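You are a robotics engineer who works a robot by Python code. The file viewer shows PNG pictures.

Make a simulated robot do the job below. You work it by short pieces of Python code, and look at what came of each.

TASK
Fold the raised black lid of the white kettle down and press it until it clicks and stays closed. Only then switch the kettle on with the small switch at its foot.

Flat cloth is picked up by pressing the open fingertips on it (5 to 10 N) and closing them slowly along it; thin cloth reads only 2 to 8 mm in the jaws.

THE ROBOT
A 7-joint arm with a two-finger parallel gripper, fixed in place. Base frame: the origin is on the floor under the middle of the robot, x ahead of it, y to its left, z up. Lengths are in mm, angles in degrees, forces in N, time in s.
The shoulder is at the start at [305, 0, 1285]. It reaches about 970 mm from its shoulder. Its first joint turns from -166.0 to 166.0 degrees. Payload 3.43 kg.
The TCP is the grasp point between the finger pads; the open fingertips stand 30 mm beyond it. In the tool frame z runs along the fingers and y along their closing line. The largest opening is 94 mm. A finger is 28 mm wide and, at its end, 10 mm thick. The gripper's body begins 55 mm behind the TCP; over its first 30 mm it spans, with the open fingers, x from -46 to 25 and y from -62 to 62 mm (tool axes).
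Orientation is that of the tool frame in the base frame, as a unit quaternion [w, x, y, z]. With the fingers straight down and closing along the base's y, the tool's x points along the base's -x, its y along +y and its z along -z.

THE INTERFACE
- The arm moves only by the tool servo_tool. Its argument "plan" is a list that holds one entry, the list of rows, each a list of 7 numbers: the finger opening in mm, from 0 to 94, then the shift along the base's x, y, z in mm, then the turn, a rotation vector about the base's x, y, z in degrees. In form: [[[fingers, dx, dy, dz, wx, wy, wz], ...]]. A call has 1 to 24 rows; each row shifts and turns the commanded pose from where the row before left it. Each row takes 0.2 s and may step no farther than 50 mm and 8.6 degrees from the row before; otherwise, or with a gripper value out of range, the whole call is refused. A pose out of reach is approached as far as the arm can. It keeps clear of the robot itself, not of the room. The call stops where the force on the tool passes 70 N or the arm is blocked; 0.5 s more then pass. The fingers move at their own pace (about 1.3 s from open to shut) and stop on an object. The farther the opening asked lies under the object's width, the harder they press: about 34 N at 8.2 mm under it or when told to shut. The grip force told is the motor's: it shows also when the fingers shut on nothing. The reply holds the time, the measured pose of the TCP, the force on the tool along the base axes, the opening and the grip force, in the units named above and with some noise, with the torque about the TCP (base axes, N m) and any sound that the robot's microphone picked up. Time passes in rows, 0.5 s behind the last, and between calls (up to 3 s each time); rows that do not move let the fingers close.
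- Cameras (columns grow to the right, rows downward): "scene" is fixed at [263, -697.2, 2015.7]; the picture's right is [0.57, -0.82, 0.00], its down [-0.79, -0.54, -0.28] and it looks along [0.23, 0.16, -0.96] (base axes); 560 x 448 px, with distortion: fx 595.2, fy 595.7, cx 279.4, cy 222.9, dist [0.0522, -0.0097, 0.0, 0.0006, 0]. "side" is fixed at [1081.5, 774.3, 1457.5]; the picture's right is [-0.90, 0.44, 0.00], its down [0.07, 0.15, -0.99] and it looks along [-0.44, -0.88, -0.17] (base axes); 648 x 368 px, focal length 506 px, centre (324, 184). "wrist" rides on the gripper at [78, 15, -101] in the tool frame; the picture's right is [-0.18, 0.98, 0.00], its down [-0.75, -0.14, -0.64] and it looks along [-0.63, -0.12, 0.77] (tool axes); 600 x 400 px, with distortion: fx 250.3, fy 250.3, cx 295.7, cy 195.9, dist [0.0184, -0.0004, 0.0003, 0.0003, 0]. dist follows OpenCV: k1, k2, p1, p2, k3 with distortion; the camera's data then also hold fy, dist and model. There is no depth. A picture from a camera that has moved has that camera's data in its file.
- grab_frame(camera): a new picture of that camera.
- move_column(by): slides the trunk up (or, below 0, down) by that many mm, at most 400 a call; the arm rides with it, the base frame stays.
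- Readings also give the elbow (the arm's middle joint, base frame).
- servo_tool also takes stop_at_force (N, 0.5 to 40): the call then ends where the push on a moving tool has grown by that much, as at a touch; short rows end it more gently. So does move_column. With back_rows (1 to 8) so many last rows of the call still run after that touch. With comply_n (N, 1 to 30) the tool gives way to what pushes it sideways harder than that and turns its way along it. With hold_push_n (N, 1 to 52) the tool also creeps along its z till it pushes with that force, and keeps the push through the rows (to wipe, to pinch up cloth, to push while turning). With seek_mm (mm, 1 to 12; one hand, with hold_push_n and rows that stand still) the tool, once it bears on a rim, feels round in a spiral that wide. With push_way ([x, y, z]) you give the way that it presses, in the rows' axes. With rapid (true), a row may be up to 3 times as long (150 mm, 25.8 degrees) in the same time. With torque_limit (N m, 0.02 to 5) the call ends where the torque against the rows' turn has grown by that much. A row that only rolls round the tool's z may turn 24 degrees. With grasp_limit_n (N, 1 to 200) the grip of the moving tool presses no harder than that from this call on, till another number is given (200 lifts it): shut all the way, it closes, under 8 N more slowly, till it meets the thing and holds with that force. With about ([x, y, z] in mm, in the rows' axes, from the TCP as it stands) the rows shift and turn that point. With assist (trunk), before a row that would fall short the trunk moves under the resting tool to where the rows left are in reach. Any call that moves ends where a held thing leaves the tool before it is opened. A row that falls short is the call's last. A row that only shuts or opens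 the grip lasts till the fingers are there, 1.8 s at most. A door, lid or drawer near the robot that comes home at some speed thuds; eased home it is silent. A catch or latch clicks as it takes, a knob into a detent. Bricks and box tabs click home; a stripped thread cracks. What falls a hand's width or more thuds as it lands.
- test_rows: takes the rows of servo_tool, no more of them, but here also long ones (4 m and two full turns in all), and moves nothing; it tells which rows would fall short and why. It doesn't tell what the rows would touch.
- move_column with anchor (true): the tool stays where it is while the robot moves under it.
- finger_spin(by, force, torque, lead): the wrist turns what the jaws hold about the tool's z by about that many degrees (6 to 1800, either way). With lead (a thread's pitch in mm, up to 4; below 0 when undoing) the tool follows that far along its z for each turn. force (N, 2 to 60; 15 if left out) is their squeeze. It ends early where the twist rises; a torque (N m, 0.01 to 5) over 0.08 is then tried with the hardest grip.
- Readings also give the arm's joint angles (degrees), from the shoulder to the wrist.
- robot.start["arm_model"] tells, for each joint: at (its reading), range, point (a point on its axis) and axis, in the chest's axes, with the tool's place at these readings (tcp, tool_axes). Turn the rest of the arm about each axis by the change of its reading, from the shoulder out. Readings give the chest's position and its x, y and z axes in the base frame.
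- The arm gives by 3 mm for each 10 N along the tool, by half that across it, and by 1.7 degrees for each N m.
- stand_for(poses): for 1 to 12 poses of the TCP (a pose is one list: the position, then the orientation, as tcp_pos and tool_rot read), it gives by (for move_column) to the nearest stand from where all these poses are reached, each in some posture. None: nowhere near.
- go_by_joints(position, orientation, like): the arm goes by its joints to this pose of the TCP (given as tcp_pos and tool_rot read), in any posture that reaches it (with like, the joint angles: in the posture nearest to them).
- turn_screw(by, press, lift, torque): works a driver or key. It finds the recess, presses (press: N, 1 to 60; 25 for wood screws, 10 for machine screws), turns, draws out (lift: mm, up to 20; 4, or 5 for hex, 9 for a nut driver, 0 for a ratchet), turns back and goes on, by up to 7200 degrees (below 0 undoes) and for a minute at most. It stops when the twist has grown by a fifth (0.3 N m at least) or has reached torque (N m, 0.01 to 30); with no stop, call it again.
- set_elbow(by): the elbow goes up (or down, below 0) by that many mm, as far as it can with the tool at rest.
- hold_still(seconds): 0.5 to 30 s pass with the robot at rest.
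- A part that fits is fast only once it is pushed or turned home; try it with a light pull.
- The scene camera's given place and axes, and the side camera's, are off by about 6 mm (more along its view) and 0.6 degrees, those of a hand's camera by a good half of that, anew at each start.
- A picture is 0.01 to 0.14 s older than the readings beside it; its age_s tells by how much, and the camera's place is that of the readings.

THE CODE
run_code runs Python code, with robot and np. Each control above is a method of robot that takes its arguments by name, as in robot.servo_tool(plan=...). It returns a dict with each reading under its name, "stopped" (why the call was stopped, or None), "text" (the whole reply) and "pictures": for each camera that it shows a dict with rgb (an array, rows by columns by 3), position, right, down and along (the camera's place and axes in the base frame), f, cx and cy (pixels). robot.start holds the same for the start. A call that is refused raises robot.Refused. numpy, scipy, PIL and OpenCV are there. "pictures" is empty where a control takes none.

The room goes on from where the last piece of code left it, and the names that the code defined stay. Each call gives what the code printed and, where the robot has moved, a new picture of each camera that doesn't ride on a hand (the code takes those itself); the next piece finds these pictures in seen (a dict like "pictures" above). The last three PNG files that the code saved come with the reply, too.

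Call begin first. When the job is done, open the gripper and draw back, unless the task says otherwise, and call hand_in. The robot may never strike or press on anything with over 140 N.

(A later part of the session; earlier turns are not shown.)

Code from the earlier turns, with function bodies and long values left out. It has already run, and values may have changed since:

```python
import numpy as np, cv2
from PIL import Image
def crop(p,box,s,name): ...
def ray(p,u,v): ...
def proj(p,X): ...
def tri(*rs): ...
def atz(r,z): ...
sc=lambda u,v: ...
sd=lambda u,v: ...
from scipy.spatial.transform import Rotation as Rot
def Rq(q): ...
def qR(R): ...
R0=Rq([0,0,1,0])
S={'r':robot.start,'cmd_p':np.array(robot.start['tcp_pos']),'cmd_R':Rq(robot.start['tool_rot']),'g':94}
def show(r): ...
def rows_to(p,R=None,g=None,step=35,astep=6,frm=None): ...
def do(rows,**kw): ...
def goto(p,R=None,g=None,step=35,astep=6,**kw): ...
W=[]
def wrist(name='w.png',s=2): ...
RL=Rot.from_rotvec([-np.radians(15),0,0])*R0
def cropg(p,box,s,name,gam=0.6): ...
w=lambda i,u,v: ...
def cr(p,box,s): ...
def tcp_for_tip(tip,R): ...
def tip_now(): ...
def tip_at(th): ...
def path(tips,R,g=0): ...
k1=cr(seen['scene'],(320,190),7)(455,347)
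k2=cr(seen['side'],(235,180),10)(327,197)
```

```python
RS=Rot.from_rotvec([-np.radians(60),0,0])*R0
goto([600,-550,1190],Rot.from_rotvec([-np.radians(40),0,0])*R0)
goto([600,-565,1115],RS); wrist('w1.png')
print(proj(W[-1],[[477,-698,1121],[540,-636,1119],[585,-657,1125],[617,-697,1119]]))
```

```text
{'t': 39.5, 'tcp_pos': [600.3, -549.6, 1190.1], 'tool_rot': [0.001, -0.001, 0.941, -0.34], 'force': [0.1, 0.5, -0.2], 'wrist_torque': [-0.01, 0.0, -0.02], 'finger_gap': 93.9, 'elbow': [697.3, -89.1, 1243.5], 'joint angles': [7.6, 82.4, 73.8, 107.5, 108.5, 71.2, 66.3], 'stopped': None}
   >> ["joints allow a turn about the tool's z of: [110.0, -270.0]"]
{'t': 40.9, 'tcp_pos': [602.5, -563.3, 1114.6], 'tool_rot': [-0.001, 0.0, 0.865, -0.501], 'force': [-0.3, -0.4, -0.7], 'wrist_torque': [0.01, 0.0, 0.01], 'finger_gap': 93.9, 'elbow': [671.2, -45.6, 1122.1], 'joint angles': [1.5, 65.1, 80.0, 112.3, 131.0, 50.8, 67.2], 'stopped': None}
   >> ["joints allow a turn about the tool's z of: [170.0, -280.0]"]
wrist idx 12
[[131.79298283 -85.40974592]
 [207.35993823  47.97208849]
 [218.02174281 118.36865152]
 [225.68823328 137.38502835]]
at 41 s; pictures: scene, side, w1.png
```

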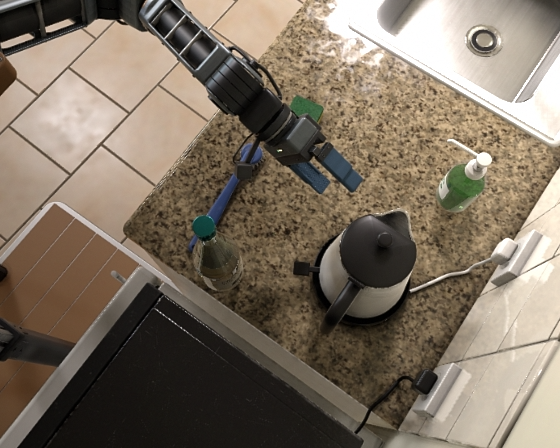

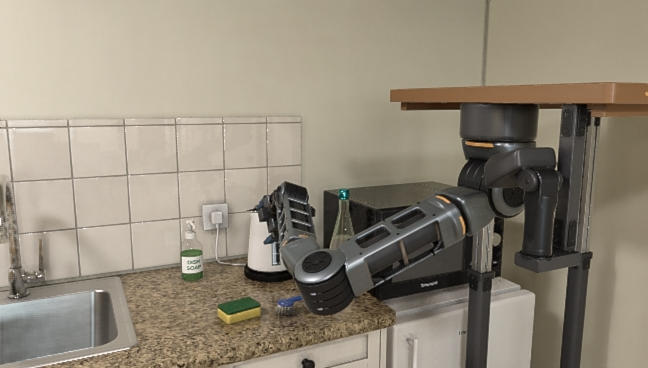

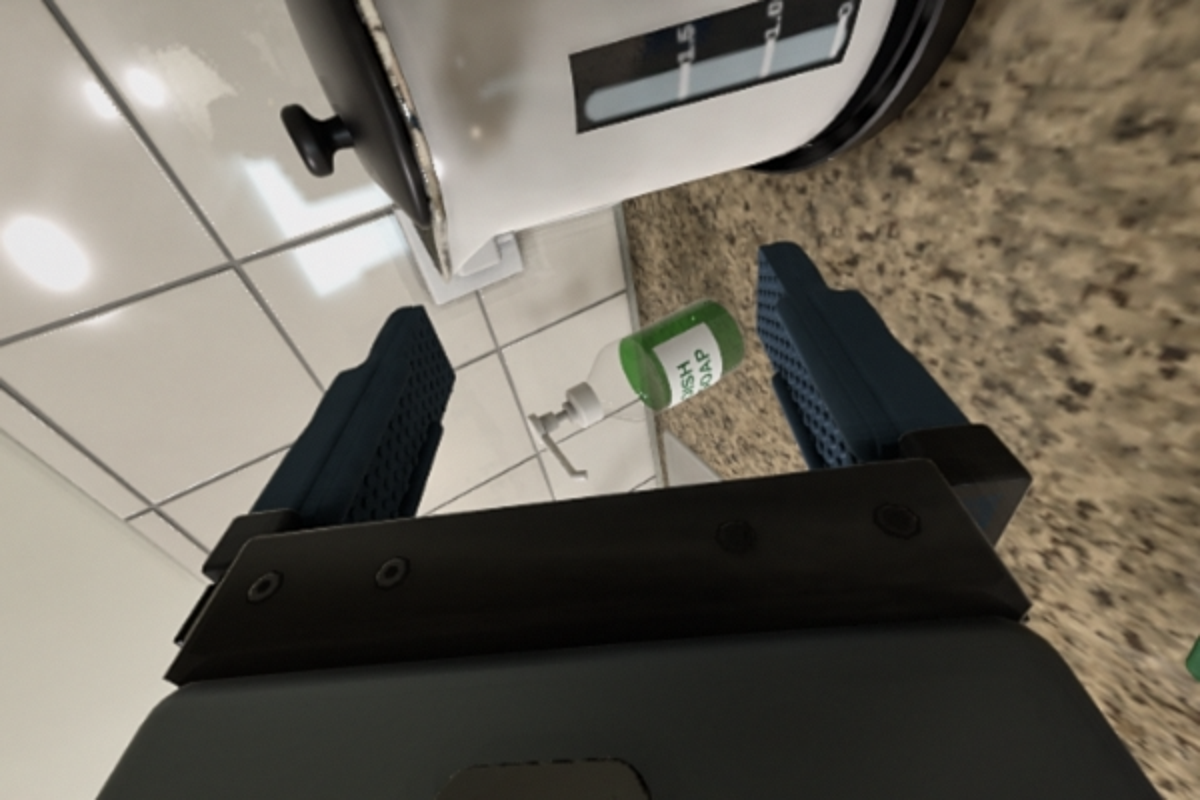

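```python
RS2=Rot.from_rotvec([0,0,-np.radians(25)])*RS
goto([575,-570,1100],RS2); wrist('w1.png')
a=(255*(W[-1]['rgb']/255.)**0.55).astype(np.uint8)
Image.fromarray(a).crop((150,0,310,230)).resize((960,1380),Image.BICUBIC).rotate(-90,expand=True).save('a.png')
a=(255*(W[12]['rgb']/255.)**0.55).astype(np.uint8)
Image.fromarray(a).crop((130,0,260,160)).resize((910,1120),Image.BICUBIC).rotate(-90,expand=True).save('b.png')
```

```text
{'t': 42.8, 'tcp_pos': [571.6, -570.5, 1097.6], 'tool_rot': [-0.108, 0.184, 0.846, -0.489], 'force': [0.1, 0.2, 0.6], 'wrist_torque': [-0.01, 0.0, 0.02], 'finger_gap': 93.9, 'elbow': [682.1, -56.5, 1151.2], 'joint angles': [2.5, 69.5, 83.2, 102.5, 92.4, 42.4, 108.6], 'stopped': None}
   >> ["joints allow a turn about the tool's z of: [60.0, -280.0]"]
wrist idx 13
at 43 s; pictures: scene, side, w1.png, a.png, b.png
```

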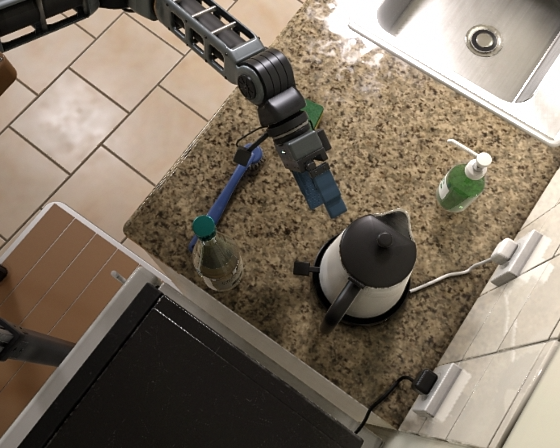

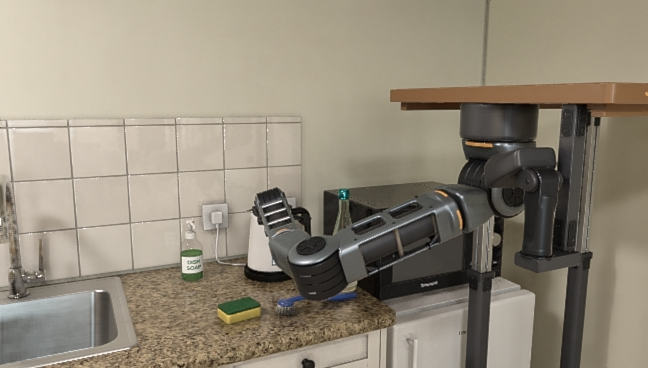

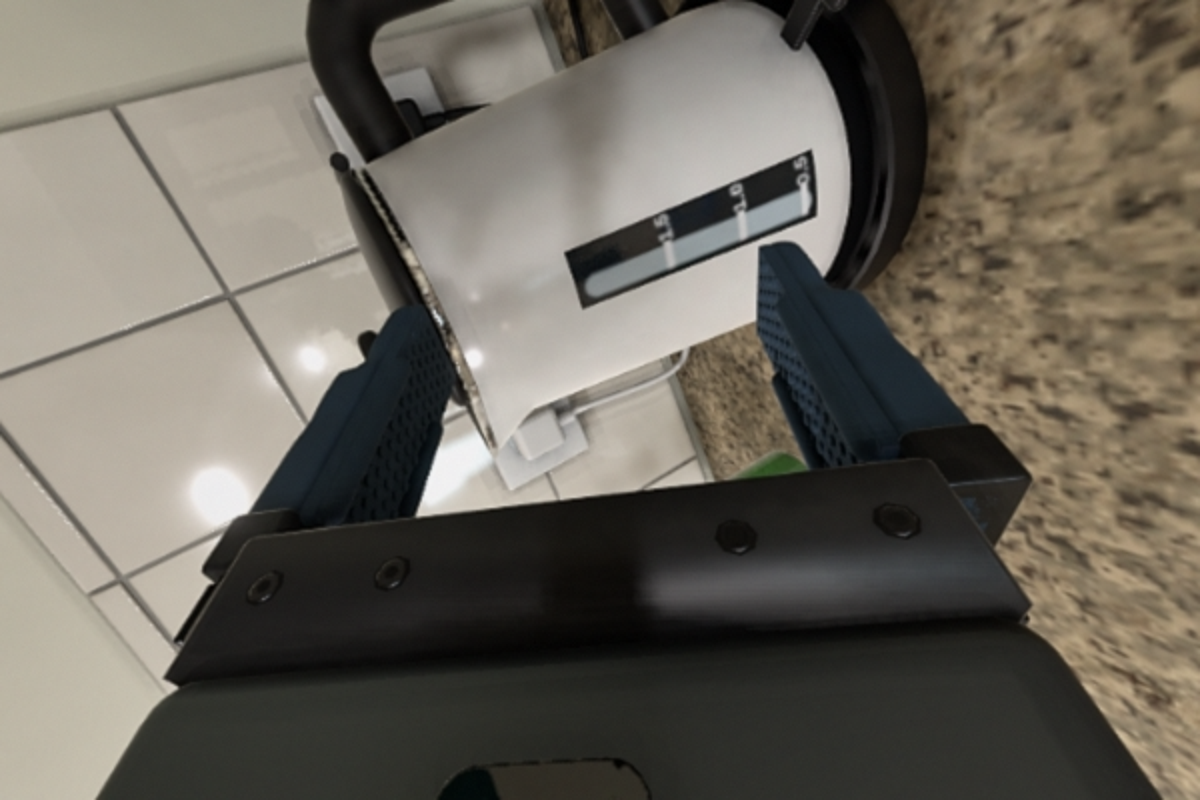

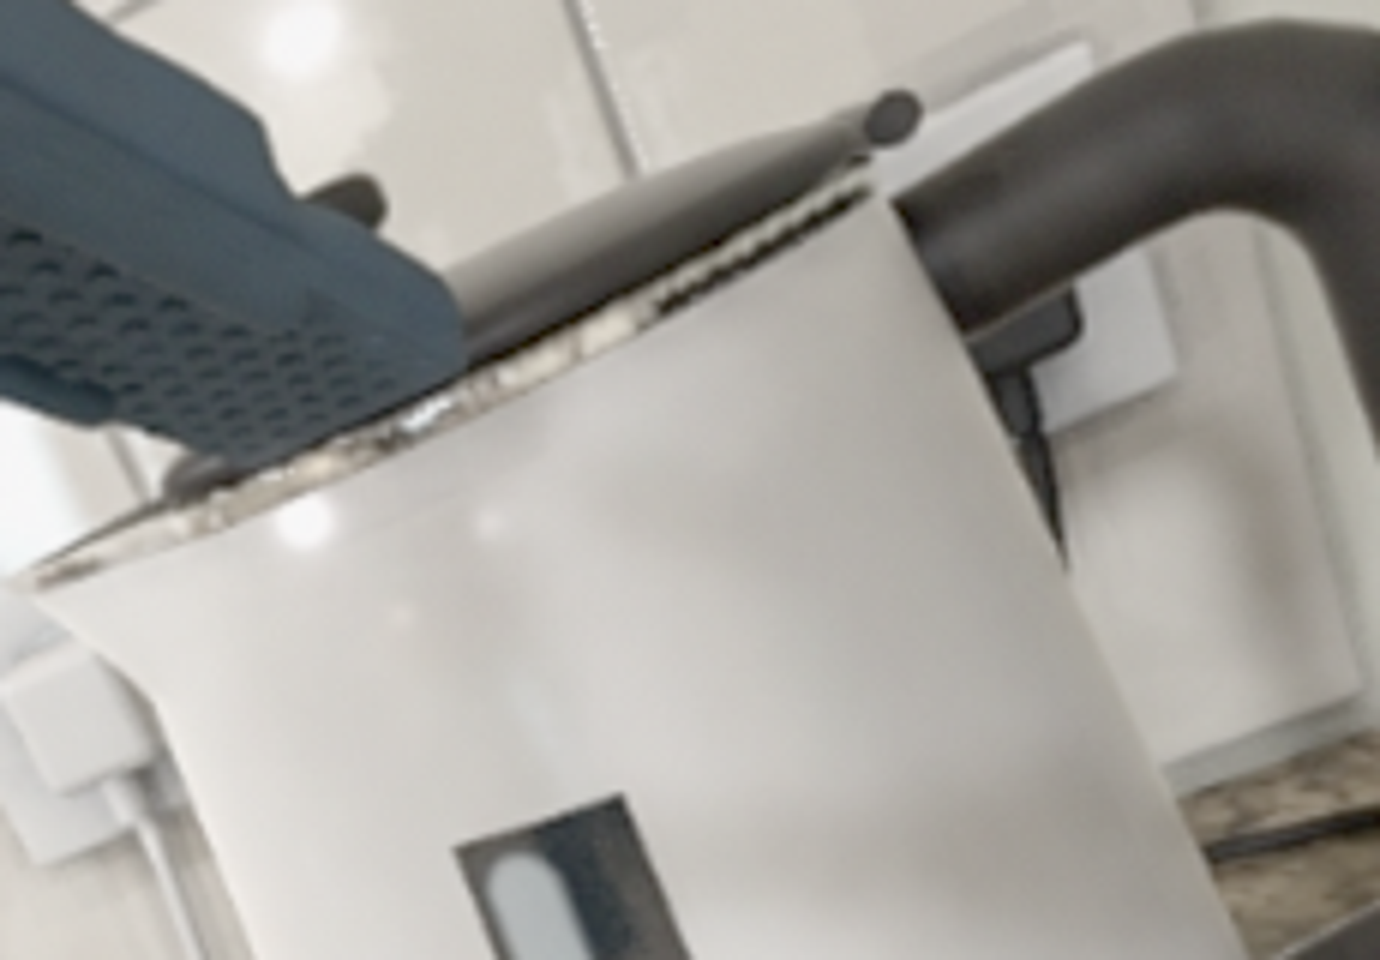

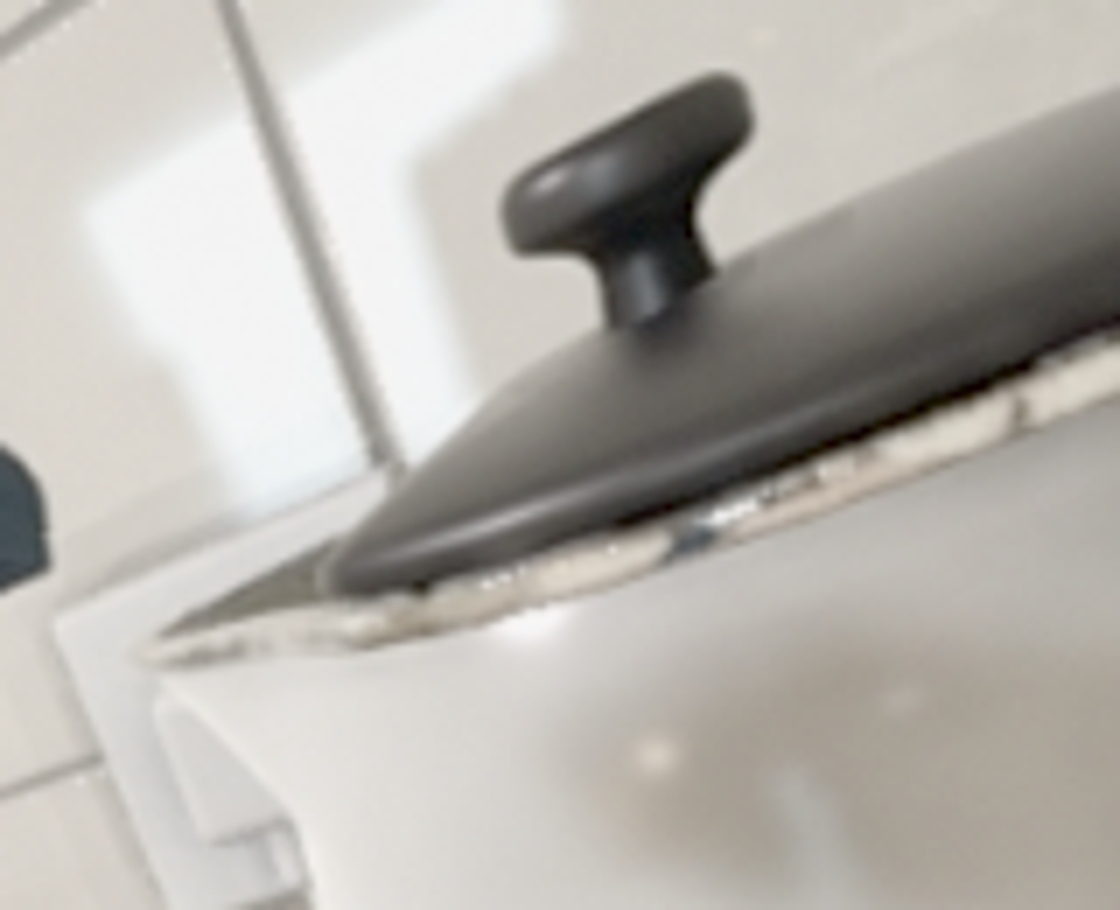

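```python
print('knob',tri(w(7,628,243),w(10,472,290),w(11,252,275),w(12,299,138)))
goto([590,-555,1190],Rot.from_rotvec([-np.radians(40),0,0])*R0)
goto([560,-570,1260],RL)
RK=Rot.from_rotvec([-np.radians(12),0,0])*R0
goto(tcp_for_tip([555,-698,1200],RK),RK,g=40)
print(tip_now()); wrist('w1.png')
```

```text
knob (array([ 548.4, -697. , 1151.1]), [0.6, 1.9, 1.0, 0.6])
{'t': 44.4, 'tcp_pos': [590.1, -555.8, 1193.0], 'tool_rot': [-0.002, 0.004, 0.94, -0.34], 'force': [-0.2, 0.9, 0.8], 'wrist_torque': [0.0, -0.01, 0.02], 'finger_gap': 93.9, 'elbow': [697.2, -87.8, 1291.2], 'joint angles': [7.0, 90.3, 80.0, 107.1, 103.8, 63.2, 63.3], 'stopped': None}
   >> ["joints allow a turn about the tool's z of: [110.0, -270.0]"]
{'t': 45.9, 'tcp_pos': [560.7, -568.1, 1260.0], 'tool_rot': [0.002, 0.001, 0.991, -0.133], 'force': [-0.1, 0.1, 0.8], 'wrist_torque': [0.02, -0.01, 0.01], 'finger_gap': 93.9, 'elbow': [654.6, -175.7, 1385.1], 'joint angles': [21.1, 103.7, 79.5, 88.5, 82.4, 86.6, 68.4], 'stopped': None}
   >> ["joints allow a turn about the tool's z of: [100.0, -240.0]"]
{'t': 47.2, 'tcp_pos': [553.8, -693.1, 1228.1], 'tool_rot': [-0.001, -0.001, 0.995, -0.101], 'force': [-0.5, 0.5, -0.6], 'wrist_torque': [0.0, 0.0, -0.02], 'finger_gap': 40.8, 'elbow': [566.3, -296.7, 1363.6], 'joint angles': [43.1, 101.5, 86.1, 54.4, 84.4, 88.3, 81.6], 'stopped': None}
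   >> ["joints allow a turn about the tool's z of: [90.0, -250.0]"]
[ 553.7 -699.1 1198.7]
wrist idx 14
at 47 s; pictures: scene, side, w1.png
```

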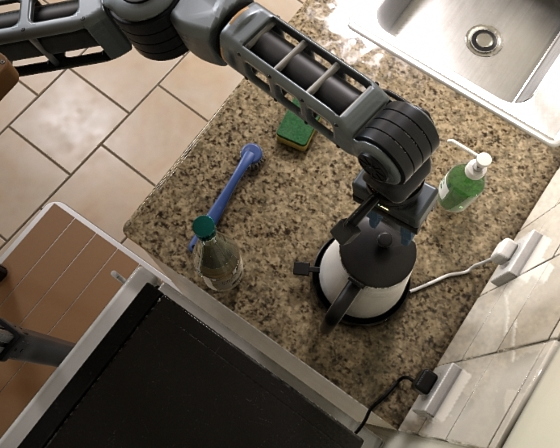

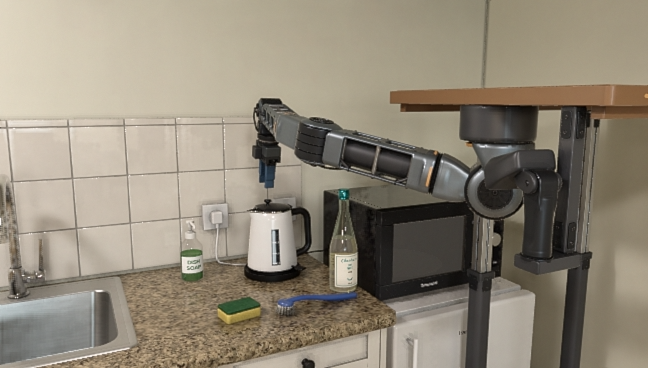

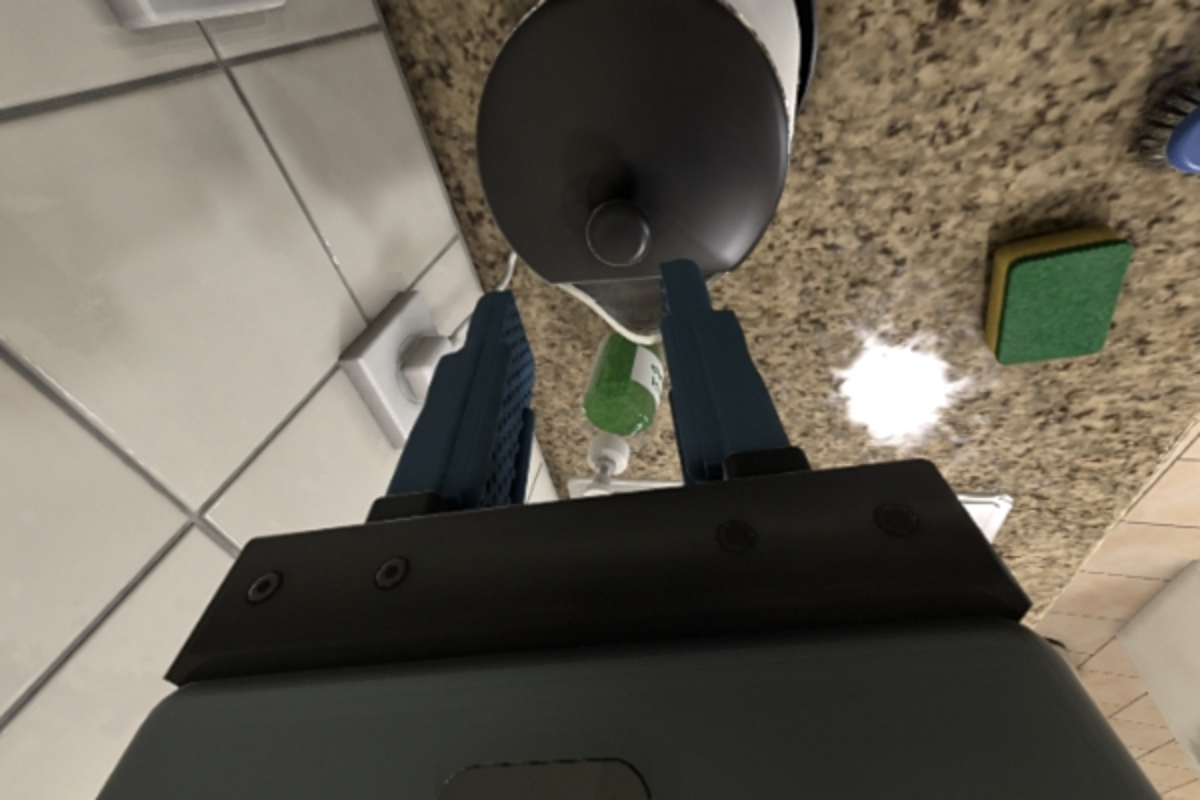

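```python
goto(tcp_for_tip([549,-698.5,1165],RK),RK,g=36,step=10)
goto(tcp_for_tip([549,-698.5,1143],RK),RK,g=36,step=4,stop_at_force=3)
print(tip_now()); wrist('w1.png')
cropg(robot.grab_frame(camera='side')['pictures']['side'],(235,180,325,240),10,'a.png',0.7)
```

```text
{'t': 49.0, 'tcp_pos': [550.2, -690.0, 1193.8], 'tool_rot': [0.003, 0.0, 0.994, -0.107], 'force': [-0.7, -0.4, -0.3], 'wrist_torque': [0.02, 0.01, 0.01], 'finger_gap': 35.8, 'elbow': [578.2, -290.7, 1348.1], 'joint angles': [41.3, 99.2, 87.3, 59.3, 86.2, 85.0, 78.8], 'stopped': None}
   >> ["joints allow a turn about the tool's z of: [90.0, -250.0]"]
{'t': 50.7, 'tcp_pos': [549.4, -694.8, 1171.4], 'tool_rot': [-0.001, 0.0, 0.995, -0.104], 'force': [-0.3, -0.3, -0.4], 'wrist_torque': [-0.05, -0.02, -0.01], 'finger_gap': 35.8, 'elbow': [577.5, -295.3, 1333.6], 'joint angles': [41.7, 97.6, 88.1, 58.9, 86.7, 83.9, 79.0], 'stopped': None}
   >> ["joints allow a turn about the tool's z of: [90.0, -250.0]"]
[ 549.3 -701.  1142. ]
wrist idx 15
at 51 s; pictures: scene, side, w1.png, a.png
```

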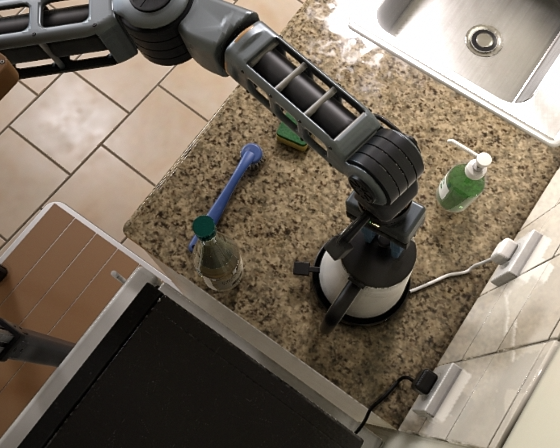

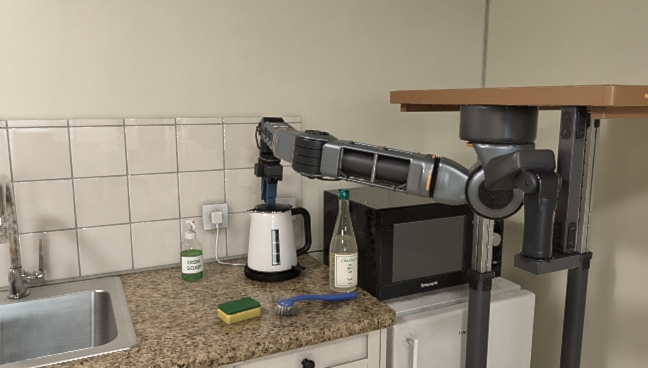

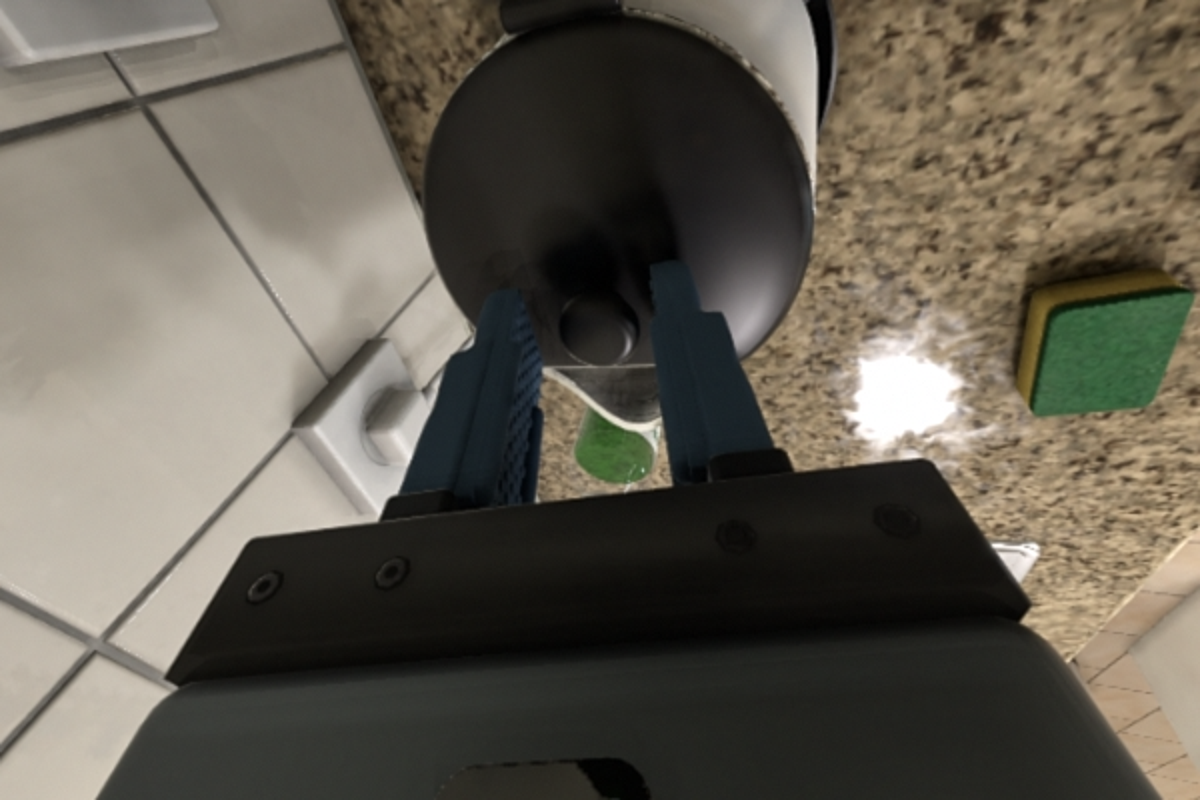

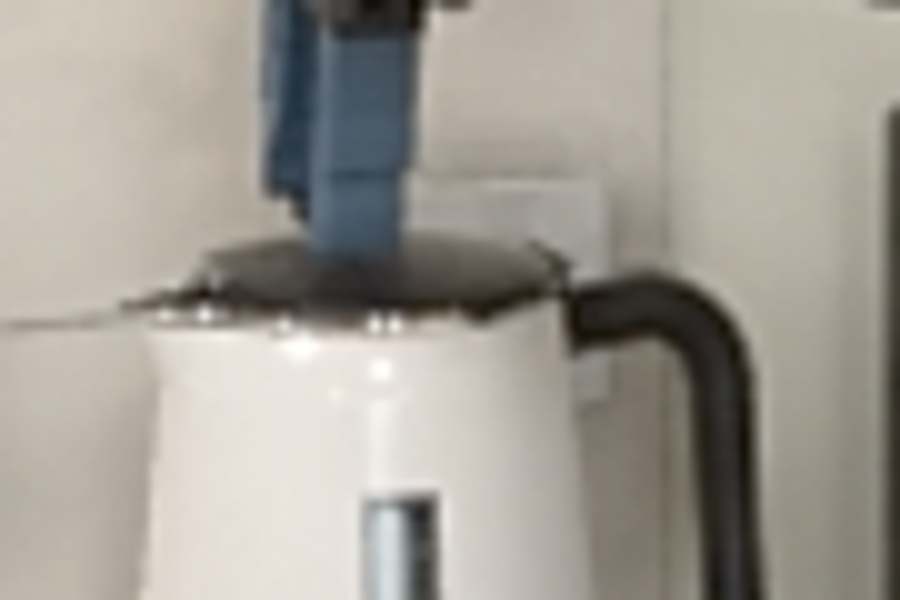

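```python
do([[36,0,2.2,0,0,0,0],[36,0,0,0,0,0,0]])
print(tip_now())
r=do([[0]*7]*8,grasp_limit_n=8)
r=do([[0]*7]*4)
print(tip_now())
def meanf(r): return r.get('mean force')
for i in range(5):
    r=robot.servo_tool(plan=[[[0,0,0,1.0,0,0,0]]+[[0]*7]*4]); S['r']=r
    print(i,tip_now(),r['finger_gap'],[l for l in r['text'].split('\n') if 'heard' in l or 'mean' in l or 'stop' in l])
    if 'heard' in r['text'] or meanf(r)[2]<-2.2: break
wrist('w1.png')
cropg(robot.grab_frame(camera='side')['pictures']['side'],(235,180,325,240),10,'a.png',0.7)
```

```text
{'t': 51.2, 'tcp_pos': [548.8, -691.1, 1172.0], 'tool_rot': [-0.001, -0.001, 0.995, -0.104], 'force': [1.0, -0.4, -0.1], 'wrist_torque': [-0.01, -0.04, 0.02], 'finger_gap': 35.8, 'elbow': [580.2, -290.8, 1336.6], 'joint angles': [41.1, 97.6, 88.1, 59.9, 86.7, 83.8, 78.5], 'stopped': None}
   >> ["joints allow a turn about the tool's z of: [90.0, -250.0]"]
[ 548.7 -697.3 1142.6]
{'t': 54.2, 'tcp_pos': [548.6, -692.6, 1171.3], 'tool_rot': [-0.003, -0.001, 0.995, -0.103], 'force': [0.5, -3.1, 0.9], 'wrist_torque': [-0.01, 0.0, 0.01], 'finger_gap': 23.0, 'elbow': [577.5, -293.7, 1335.9], 'joint angles': [41.3, 97.6, 88.0, 59.5, 86.6, 83.9, 78.6], 'stopped': None}
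   >> ['mean force: [0.04, -1.79, 0.47]', "joints allow a turn about the tool's z of: [90.0, -250.0]"]
{'t': 55.1, 'tcp_pos': [548.6, -692.5, 1171.3], 'tool_rot': [-0.003, -0.001, 0.995, -0.103], 'force': [-0.3, -2.4, -0.9], 'wrist_torque': [-0.04, 0.01, 0.04], 'finger_gap': 23.0, 'elbow': [577.5, -293.7, 1335.9], 'joint angles': [41.3, 97.6, 88.0, 59.5, 86.6, 83.9, 78.6], 'stopped': None}
   >> ['mean force: [0.23, -2.68, 0.47]', "joints allow a turn about the tool's z of: [90.0, -250.0]"]
[ 548.4 -698.6 1141.9]
0 [ 548.7 -698.4 1144.2] 23.0 ['mean force: [-0.14, -2.17, -1.04]']
1 [ 548.2 -699.1 1142.8] 23.0 ['mean force: [-0.5, -2.1, -0.84]']
2 [ 548.4 -697.  1144.3] 23.0 ['mean force: [-0.74, -1.62, -1.33]']
3 [ 548.2 -698.7 1145.2] 23.0 ['mean force: [-2.14, 1.43, -1.57]']
4 [ 547.5 -697.  1147. ] 23.0 ['mean force: [-3.86, 0.89, -2.04]']
wrist idx 16
at 61 s; pictures: scene, side, w1.png, a.png
```

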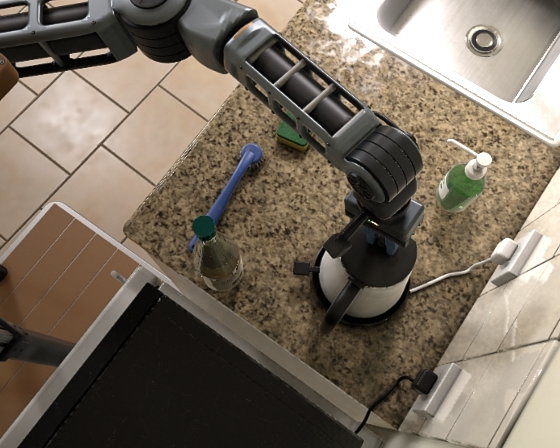

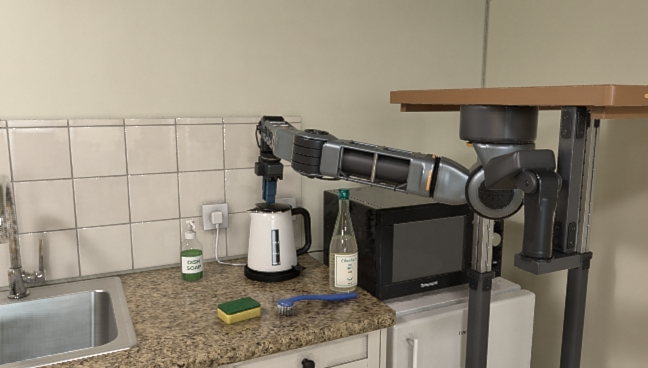

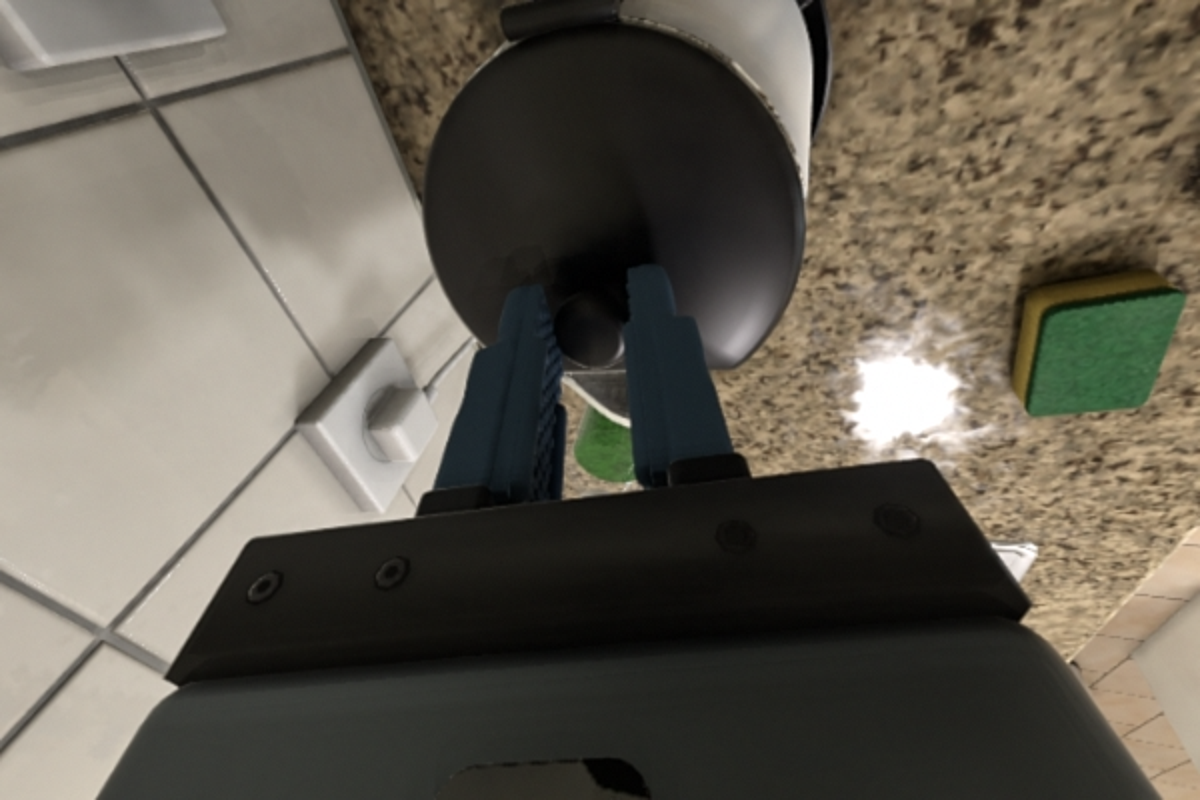

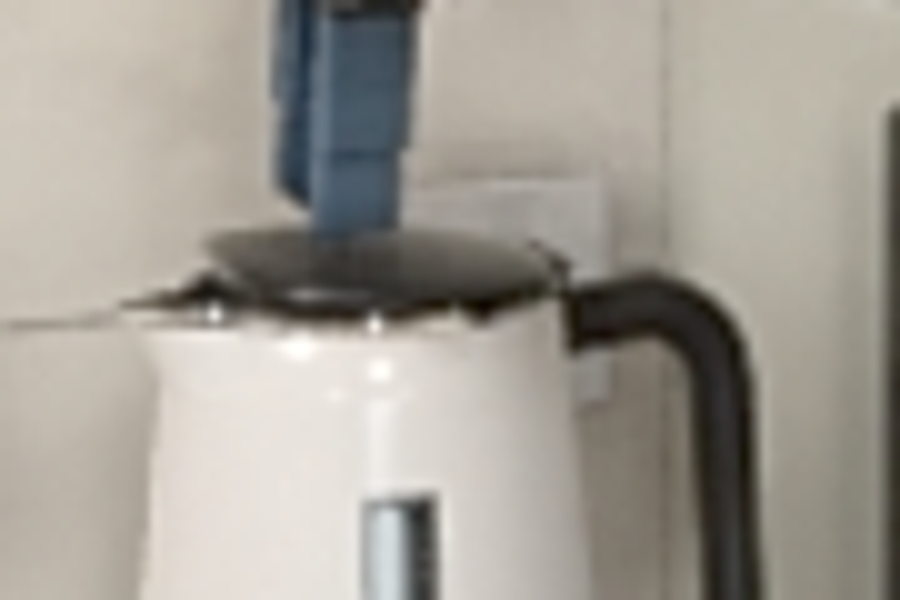

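```python
def step(d,g=0,n=4,**kw):
    r=robot.servo_tool(plan=[[[g]+list(d)+[0,0,0]]+[[g]+[0]*6]*n],**kw); S['r']=r
    print(r['t'],tip_now(),r['finger_gap'],[l for l in r['text'].split('\n') if 'heard' in l or 'mean' in l or 'stop' in l])
    return r
for i in range(8):
    r=step([0,0,-1.0])
    if meanf(r)[2]>3: break
cropg(robot.grab_frame(camera='side')['pictures']['side'],(235,180,325,240),10,'a.png',0.7)
```

```text
61.7 [ 547.7 -697.  1147. ] 23.0 ['mean force: [-3.88, -0.12, -2.02]']
62.8 [ 547.4 -698.1 1146.6] 23.0 ['mean force: [-3.0, 0.48, -1.34]']
63.9 [ 547.6 -698.3 1146.3] 23.0 ['mean force: [-2.5, 0.85, -1.33]']
65.0 [ 549.4 -699.  1144.8] 23.0 ['mean force: [-1.61, 1.28, -1.18]']
66.1 [ 550.4 -697.9 1142.9] 23.0 ['mean force: [0.37, -1.55, -0.32]']
67.2 [ 550.5 -698.  1142.9] 23.0 ['mean force: [-0.36, 0.11, 2.06]']
68.3 [ 550.5 -697.7 1142.8] 23.0 ['mean force: [-0.39, -1.34, 4.28]']
at 68 s; pictures: scene, side, a.png
```

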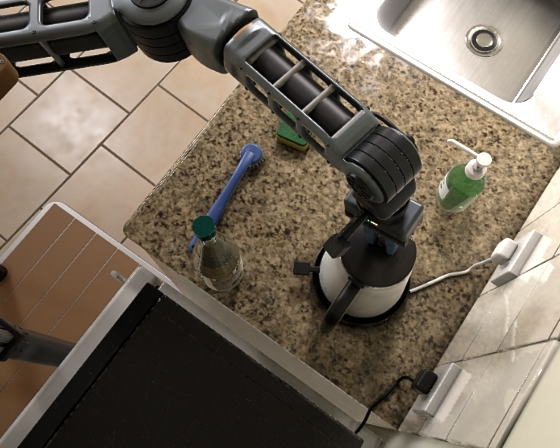

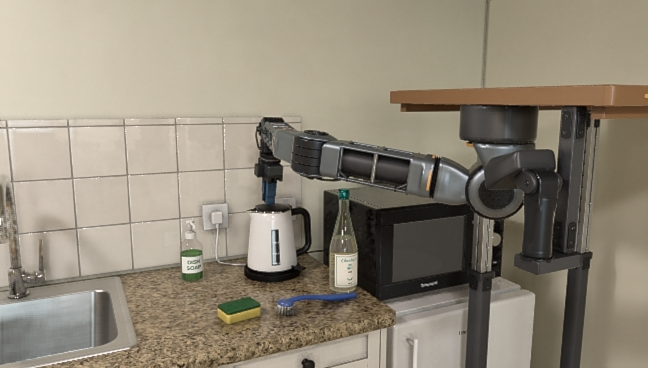

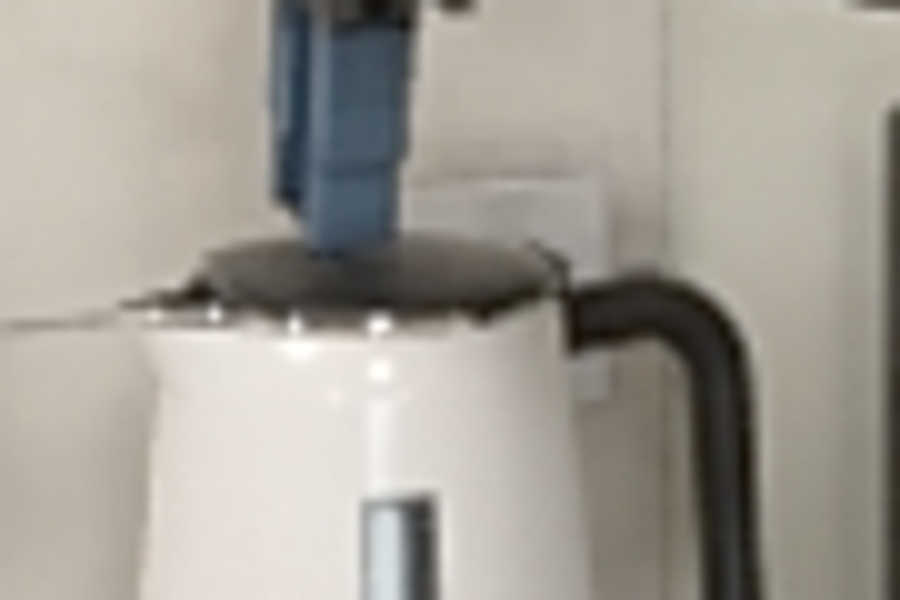

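```python
print('hinge end',tri(w(13,338,160),w(10,470,111),w(11,197,42),w(6,579,140)))
HG=np.array([476,-698,1125.])
step([0,0,2.0])
ang=0
def swing(a,n=6):
    global ang
    ab=HG-np.array(S['r']['tcp_pos']); ab[1]=0
    r=robot.servo_tool(plan=[[[0,0,0,0,0,-a,0]]+[[0]*7]*n],about=[float(x) for x in ab]); S['r']=r; ang+=a
    F=np.array(meanf(r)); k=tip_now()+np.array([0,0,7])-HG
    print(ang,tip_now(),'lid ang',np.degrees(np.arctan2(k[2],k[0])).round(1),r['finger_gap'],F,'closing torque',(-(k[0]*F[2]-k[2]*F[0])).round(0),r['wrist_torque'],[l for l in r['text'].split('\n') if 'heard' in l or 'stop' in l])
    return r
for i in range(10):
    r=swing(2)
    if np.linalg.norm(meanf(r))>7: break
cropg(robot.grab_frame(camera='side')['pictures']['side'],(235,180,325,240),10,'a.png',0.7)
```

```text
hinge end (array([ 475.2, -684.3, 1125.4]), [0.4, 0.9, 0.7, 0.5])
69.4 [ 550.2 -697.8 1142.9] 23.0 ['mean force: [1.27, -0.08, 0.58]']
2 [ 548.5 -698.4 1145.8] lid ang 21.0 23.0 [ 0.92  0.96 -0.41] closing torque 55.0 [-0.03, -0.01, 0.0] []
4 [ 547.3 -698.5 1148.6] lid ang 23.2 23.0 [-0.9   0.69 -1.09] closing torque 50.0 [-0.01, 0.03, 0.03] []
6 [ 547.  -699.  1151.5] lid ang 25.3 23.0 [-0.09 -1.1  -0.82] closing torque 55.0 [-0.03, 0.02, 0.02] []
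8 [ 545.  -697.4 1152.3] lid ang 26.4 23.0 [-1.87  0.36 -1.37] closing torque 30.0 [-0.06, 0.02, 0.03] []
10 [ 543.4 -698.5 1155.7] lid ang 29.2 23.0 [ 0.4  -2.05  0.07] closing torque 10.0 [-0.07, 0.03, -0.04] []
12 [ 542.3 -697.7 1158.1] lid ang 31.2 23.0 [-0.02 -2.37 -0.37] closing torque 24.0 [-0.11, 0.0, 0.02] []
14 [ 541.2 -699.1 1159.6] lid ang 32.5 23.0 [-0.54 -0.58 -0.63] closing torque 19.0 [-0.04, 0.04, -0.04] []
16 [ 540.9 -699.6 1163.9] lid ang 35.3 23.0 [ 0.32  0.29 -0.16] closing torque 25.0 [-0.08, -0.04, 0.03] []
18 [ 540.3 -698.2 1164.5] lid ang 35.9 23.0 [-0.57  0.24 -0.86] closing torque 29.0 [-0.02, 0.02, 0.01] []
20 [ 539.6 -698.5 1167.5] lid ang 37.9 23.0 [-0.53 -1.62 -0.48] closing torque 4.0 [-0.01, 0.03, -0.03] []
at 84 s; pictures: scene, side, a.png
```

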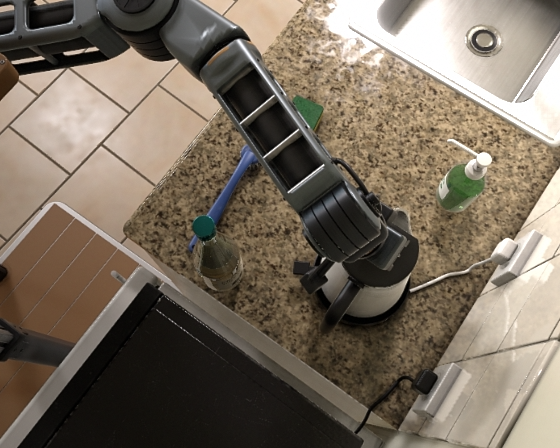

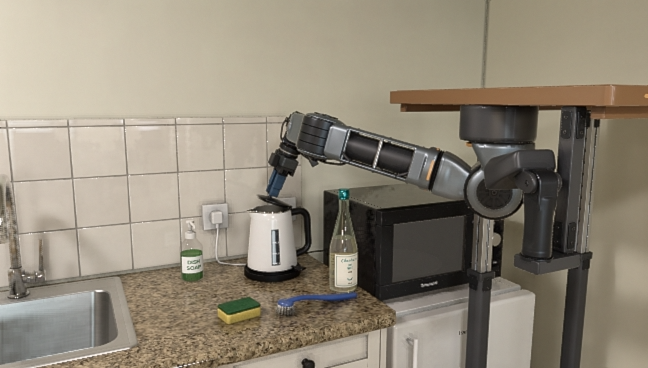

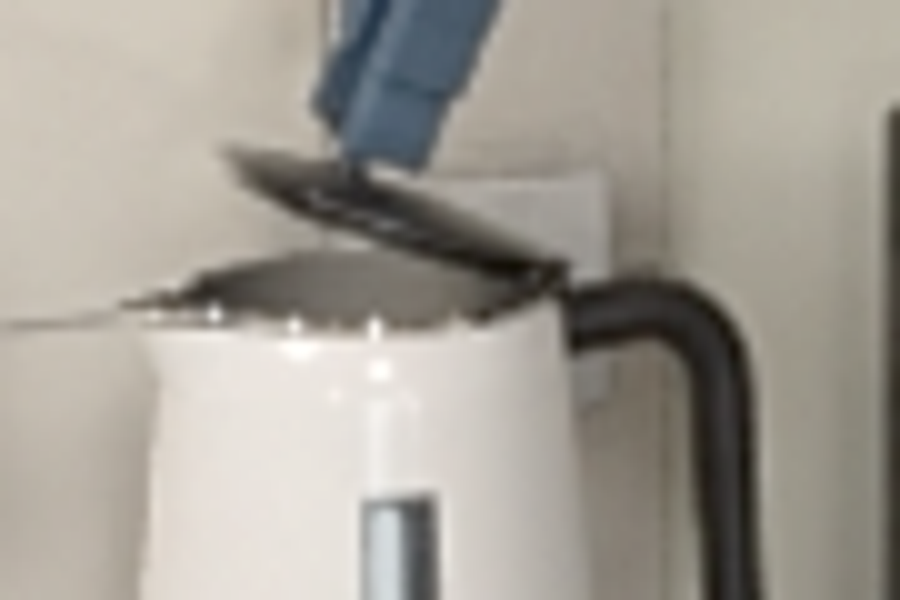

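```python
for i in range(10):
    r=swing(-2,4)
    if np.linalg.norm(meanf(r))>7: break
for i in range(4):
    r=step([0,0,-1.0])
    if meanf(r)[2]>3: break
cropg(robot.grab_frame(camera='side')['pictures']['side'],(235,180,325,240),10,'a.png',0.7)
```

```text
18 [ 541.  -698.4 1165.3] lid ang 36.0 23.0 [-1.02 -0.26 -1.22] closing torque 31.0 [-0.07, -0.03, -0.02] []
16 [ 541.9 -697.5 1162.8] lid ang 34.2 23.0 [1.17 0.86 0.12] closing torque 45.0 [-0.02, -0.03, 0.02] []
14 [ 541.9 -698.  1160.4] lid ang 32.8 23.0 [ 1.41 -0.35  0.17] closing torque 49.0 [-0.04, -0.08, 0.02] []
12 [ 544.  -698.6 1158.2] lid ang 30.6 23.0 [ 0.33 -0.56 -0.18] closing torque 26.0 [-0.01, 0.04, -0.04] []
10 [ 545.8 -697.7 1155.6] lid ang 28.3 23.0 [1.32 0.85 0.02] closing torque 48.0 [-0.08, -0.02, -0.03] []
8 [ 546.  -697.6 1153.9] lid ang 27.2 23.0 [ 1.77 -0.26  0.4 ] closing torque 36.0 [-0.11, -0.04, -0.01] []
6 [ 546.4 -697.7 1150.2] lid ang 24.6 23.0 [ 2.76 -0.93  0.4 ] closing torque 61.0 [0.0, -0.06, 0.02] []
4 [ 547.2 -697.9 1147.7] lid ang 22.6 23.0 [ 2.08 -3.22 -0.15] closing torque 72.0 [-0.09, -0.06, 0.03] []
2 [ 549.4 -697.4 1145.5] lid ang 20.5 23.0 [ 2.34  0.35 -0.05] closing torque 68.0 [-0.01, -0.09, 0.0] []
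0 [ 549.  -698.3 1143.5] lid ang 19.3 23.0 [ 0.18 -1.35 -0.1 ] closing torque 12.0 [-0.06, 0.02, 0.0] ['heard: click']
96.5 [ 549.  -698.2 1143.5] 23.0 ['mean force: [-0.44, -2.13, 0.58]']
97.6 [ 549.  -698.2 1143.4] 23.0 ['mean force: [1.37, -1.16, 2.47]']
98.7 [ 548.9 -698.2 1143.5] 23.0 ['mean force: [0.08, -2.04, 4.33]']
at 99 s; pictures: scene, side, a.png
```

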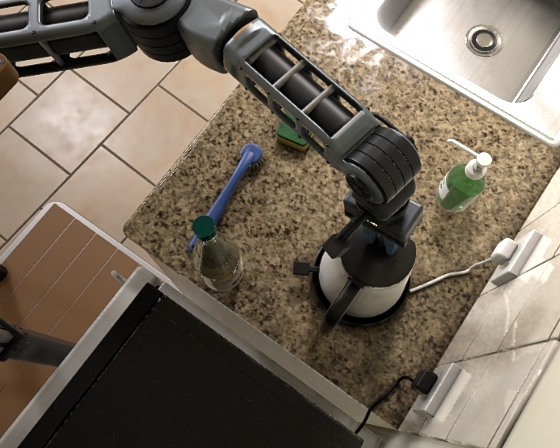

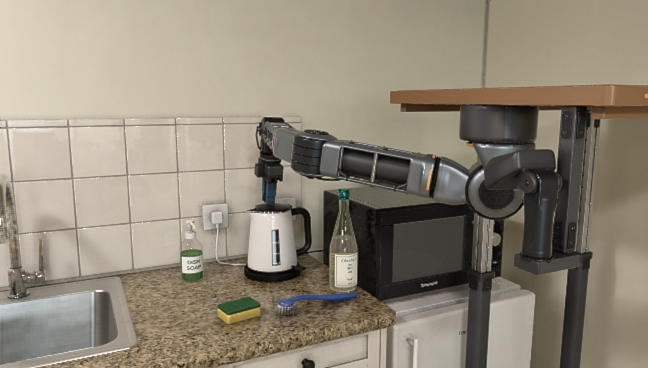

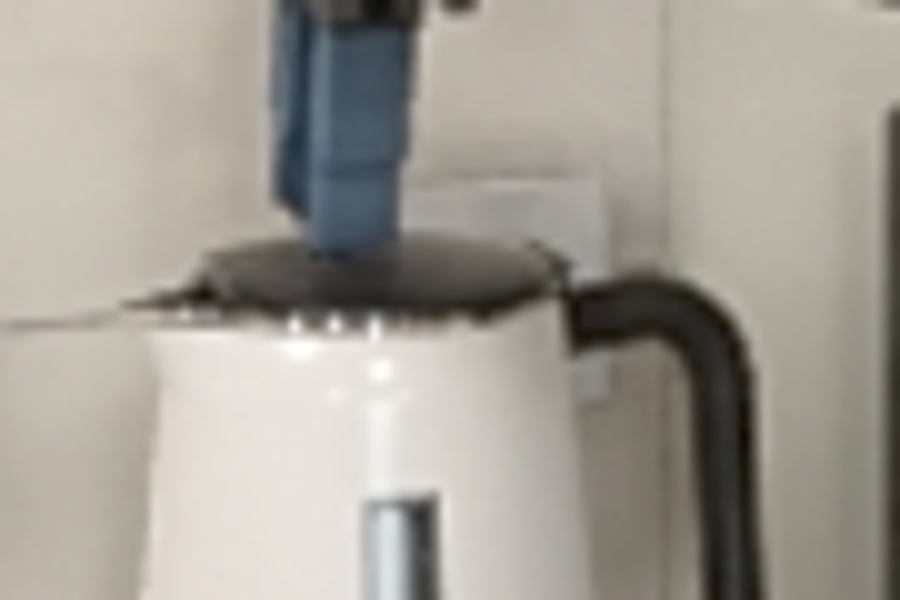

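```python
step([0,0,1.5])
do([[40,0,0,0,0,0,0]]*3)
goto(tcp_for_tip([549,-698.5,1180],RK),RK,g=40,step=10)
do([[0]*7]*2,grasp_limit_n=200)
goto(tcp_for_tip([550,-700,1160],RK),RK,g=0,step=8)
do([[0,0,0,-2,0,0,0]]*10,stop_at_force=12)
print(tip_now()); step([0,0,0])
do([[0,0,0,8,0,0,0],[0,0,0,12,0,0,0],[0,0,0,25,0,0,0],[0,0,0,25,0,0,0]])
cropg(robot.grab_frame(camera='side')['pictures']['side'],(235,180,325,240),10,'a.png',0.7)
```

```text
99.8 [ 548.8 -698.3 1143.4] 23.0 ['mean force: [-0.2, 1.21, 2.78]']
{'t': 101.2, 'tcp_pos': [549.0, -691.3, 1170.5], 'tool_rot': [-0.001, 0.001, 0.995, -0.103], 'force': [-0.8, -0.2, 0.1], 'wrist_torque': [-0.05, 0.01, 0.03], 'finger_gap': 40.1, 'elbow': [579.0, -290.2, 1337.9], 'joint angles': [41.2, 97.7, 88.4, 59.8, 86.5, 83.5, 78.7], 'stopped': None}
   >> ['mean force: [0.27, -0.14, 1.17]', "joints allow a turn about the tool's z of: [90.0, -250.0]"]
{'t': 102.5, 'tcp_pos': [549.1, -691.7, 1209.6], 'tool_rot': [-0.001, 0.001, 0.995, -0.103], 'force': [0.6, -0.6, -0.2], 'wrist_torque': [0.0, 0.0, -0.01], 'finger_gap': 40.1, 'elbow': [570.4, -294.5, 1356.7], 'joint angles': [42.1, 100.5, 87.0, 57.5, 84.7, 86.3, 79.8], 'stopped': None}
   >> ["joints allow a turn about the tool's z of: [90.0, -250.0]"]
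{'t': 103.6, 'tcp_pos': [549.5, -691.3, 1209.6], 'tool_rot': [-0.002, 0.001, 0.995, -0.102], 'force': [-0.2, -1.4, 0.0], 'wrist_torque': [0.0, 0.04, 0.0], 'finger_gap': 0.0, 'elbow': [570.4, -294.5, 1356.7], 'joint angles': [42.1, 100.5, 87.0, 57.4, 84.7, 86.4, 79.9], 'stopped': None}
   >> ['mean force: [0.03, 0.06, 0.12]', "joints allow a turn about the tool's z of: [90.0, -250.0]"]
{'t': 104.7, 'tcp_pos': [549.7, -694.5, 1189.1], 'tool_rot': [0.001, 0.001, 0.994, -0.106], 'force': [-0.8, 0.2, 0.0], 'wrist_torque': [-0.02, -0.02, 0.0], 'finger_gap': 0.0, 'elbow': [576.2, -293.4, 1349.5], 'joint angles': [41.8, 99.0, 87.9, 58.3, 85.8, 84.5, 79.5], 'stopped': None}
   >> ["joints allow a turn about the tool's z of: [90.0, -250.0]"]
{'t': 106.7, 'tcp_pos': [549.9, -694.7, 1182.9], 'tool_rot': [0.002, -0.003, 0.994, -0.107], 'force': [0.7, 1.0, 2.2], 'wrist_torque': [0.04, -0.03, -0.03], 'finger_gap': 0.0, 'elbow': [574.6, -293.9, 1343.6], 'joint angles': [41.8, 98.7, 88.2, 58.6, 86.1, 84.0, 78.9], 'stopped': "stopped in row 8: the force on the tool changed by as much as was asked; the commanded pose now lies on the row's line, as far along as the tool got"}
   >> ["joints allow a turn about the tool's z of: [90.0, -250.0]", "stopped in row 8: the force on the tool changed by as much as was asked; the commanded pose now lies on the row's line, as far along as the tool got"]
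[ 550.  -701.1 1153.6]
107.8 [ 550.  -701.1 1153.6] 0.0 ['mean force: [0.56, 1.19, 2.66]']
{'t': 109.0, 'tcp_pos': [550.3, -694.6, 1250.6], 'tool_rot': [0.001, -0.002, 0.994, -0.107], 'force': [-0.2, 0.6, -0.3], 'wrist_torque': [0.02, -0.03, -0.01], 'finger_gap': 0.0, 'elbow': [562.1, -298.3, 1378.9], 'joint angles': [43.7, 103.6, 86.0, 53.5, 83.3, 89.0, 81.5], 'stopped': None}
   >> ["joints allow a turn about the tool's z of: [90.0, -250.0]"]
at 109 s; pictures: scene, side, a.png
```

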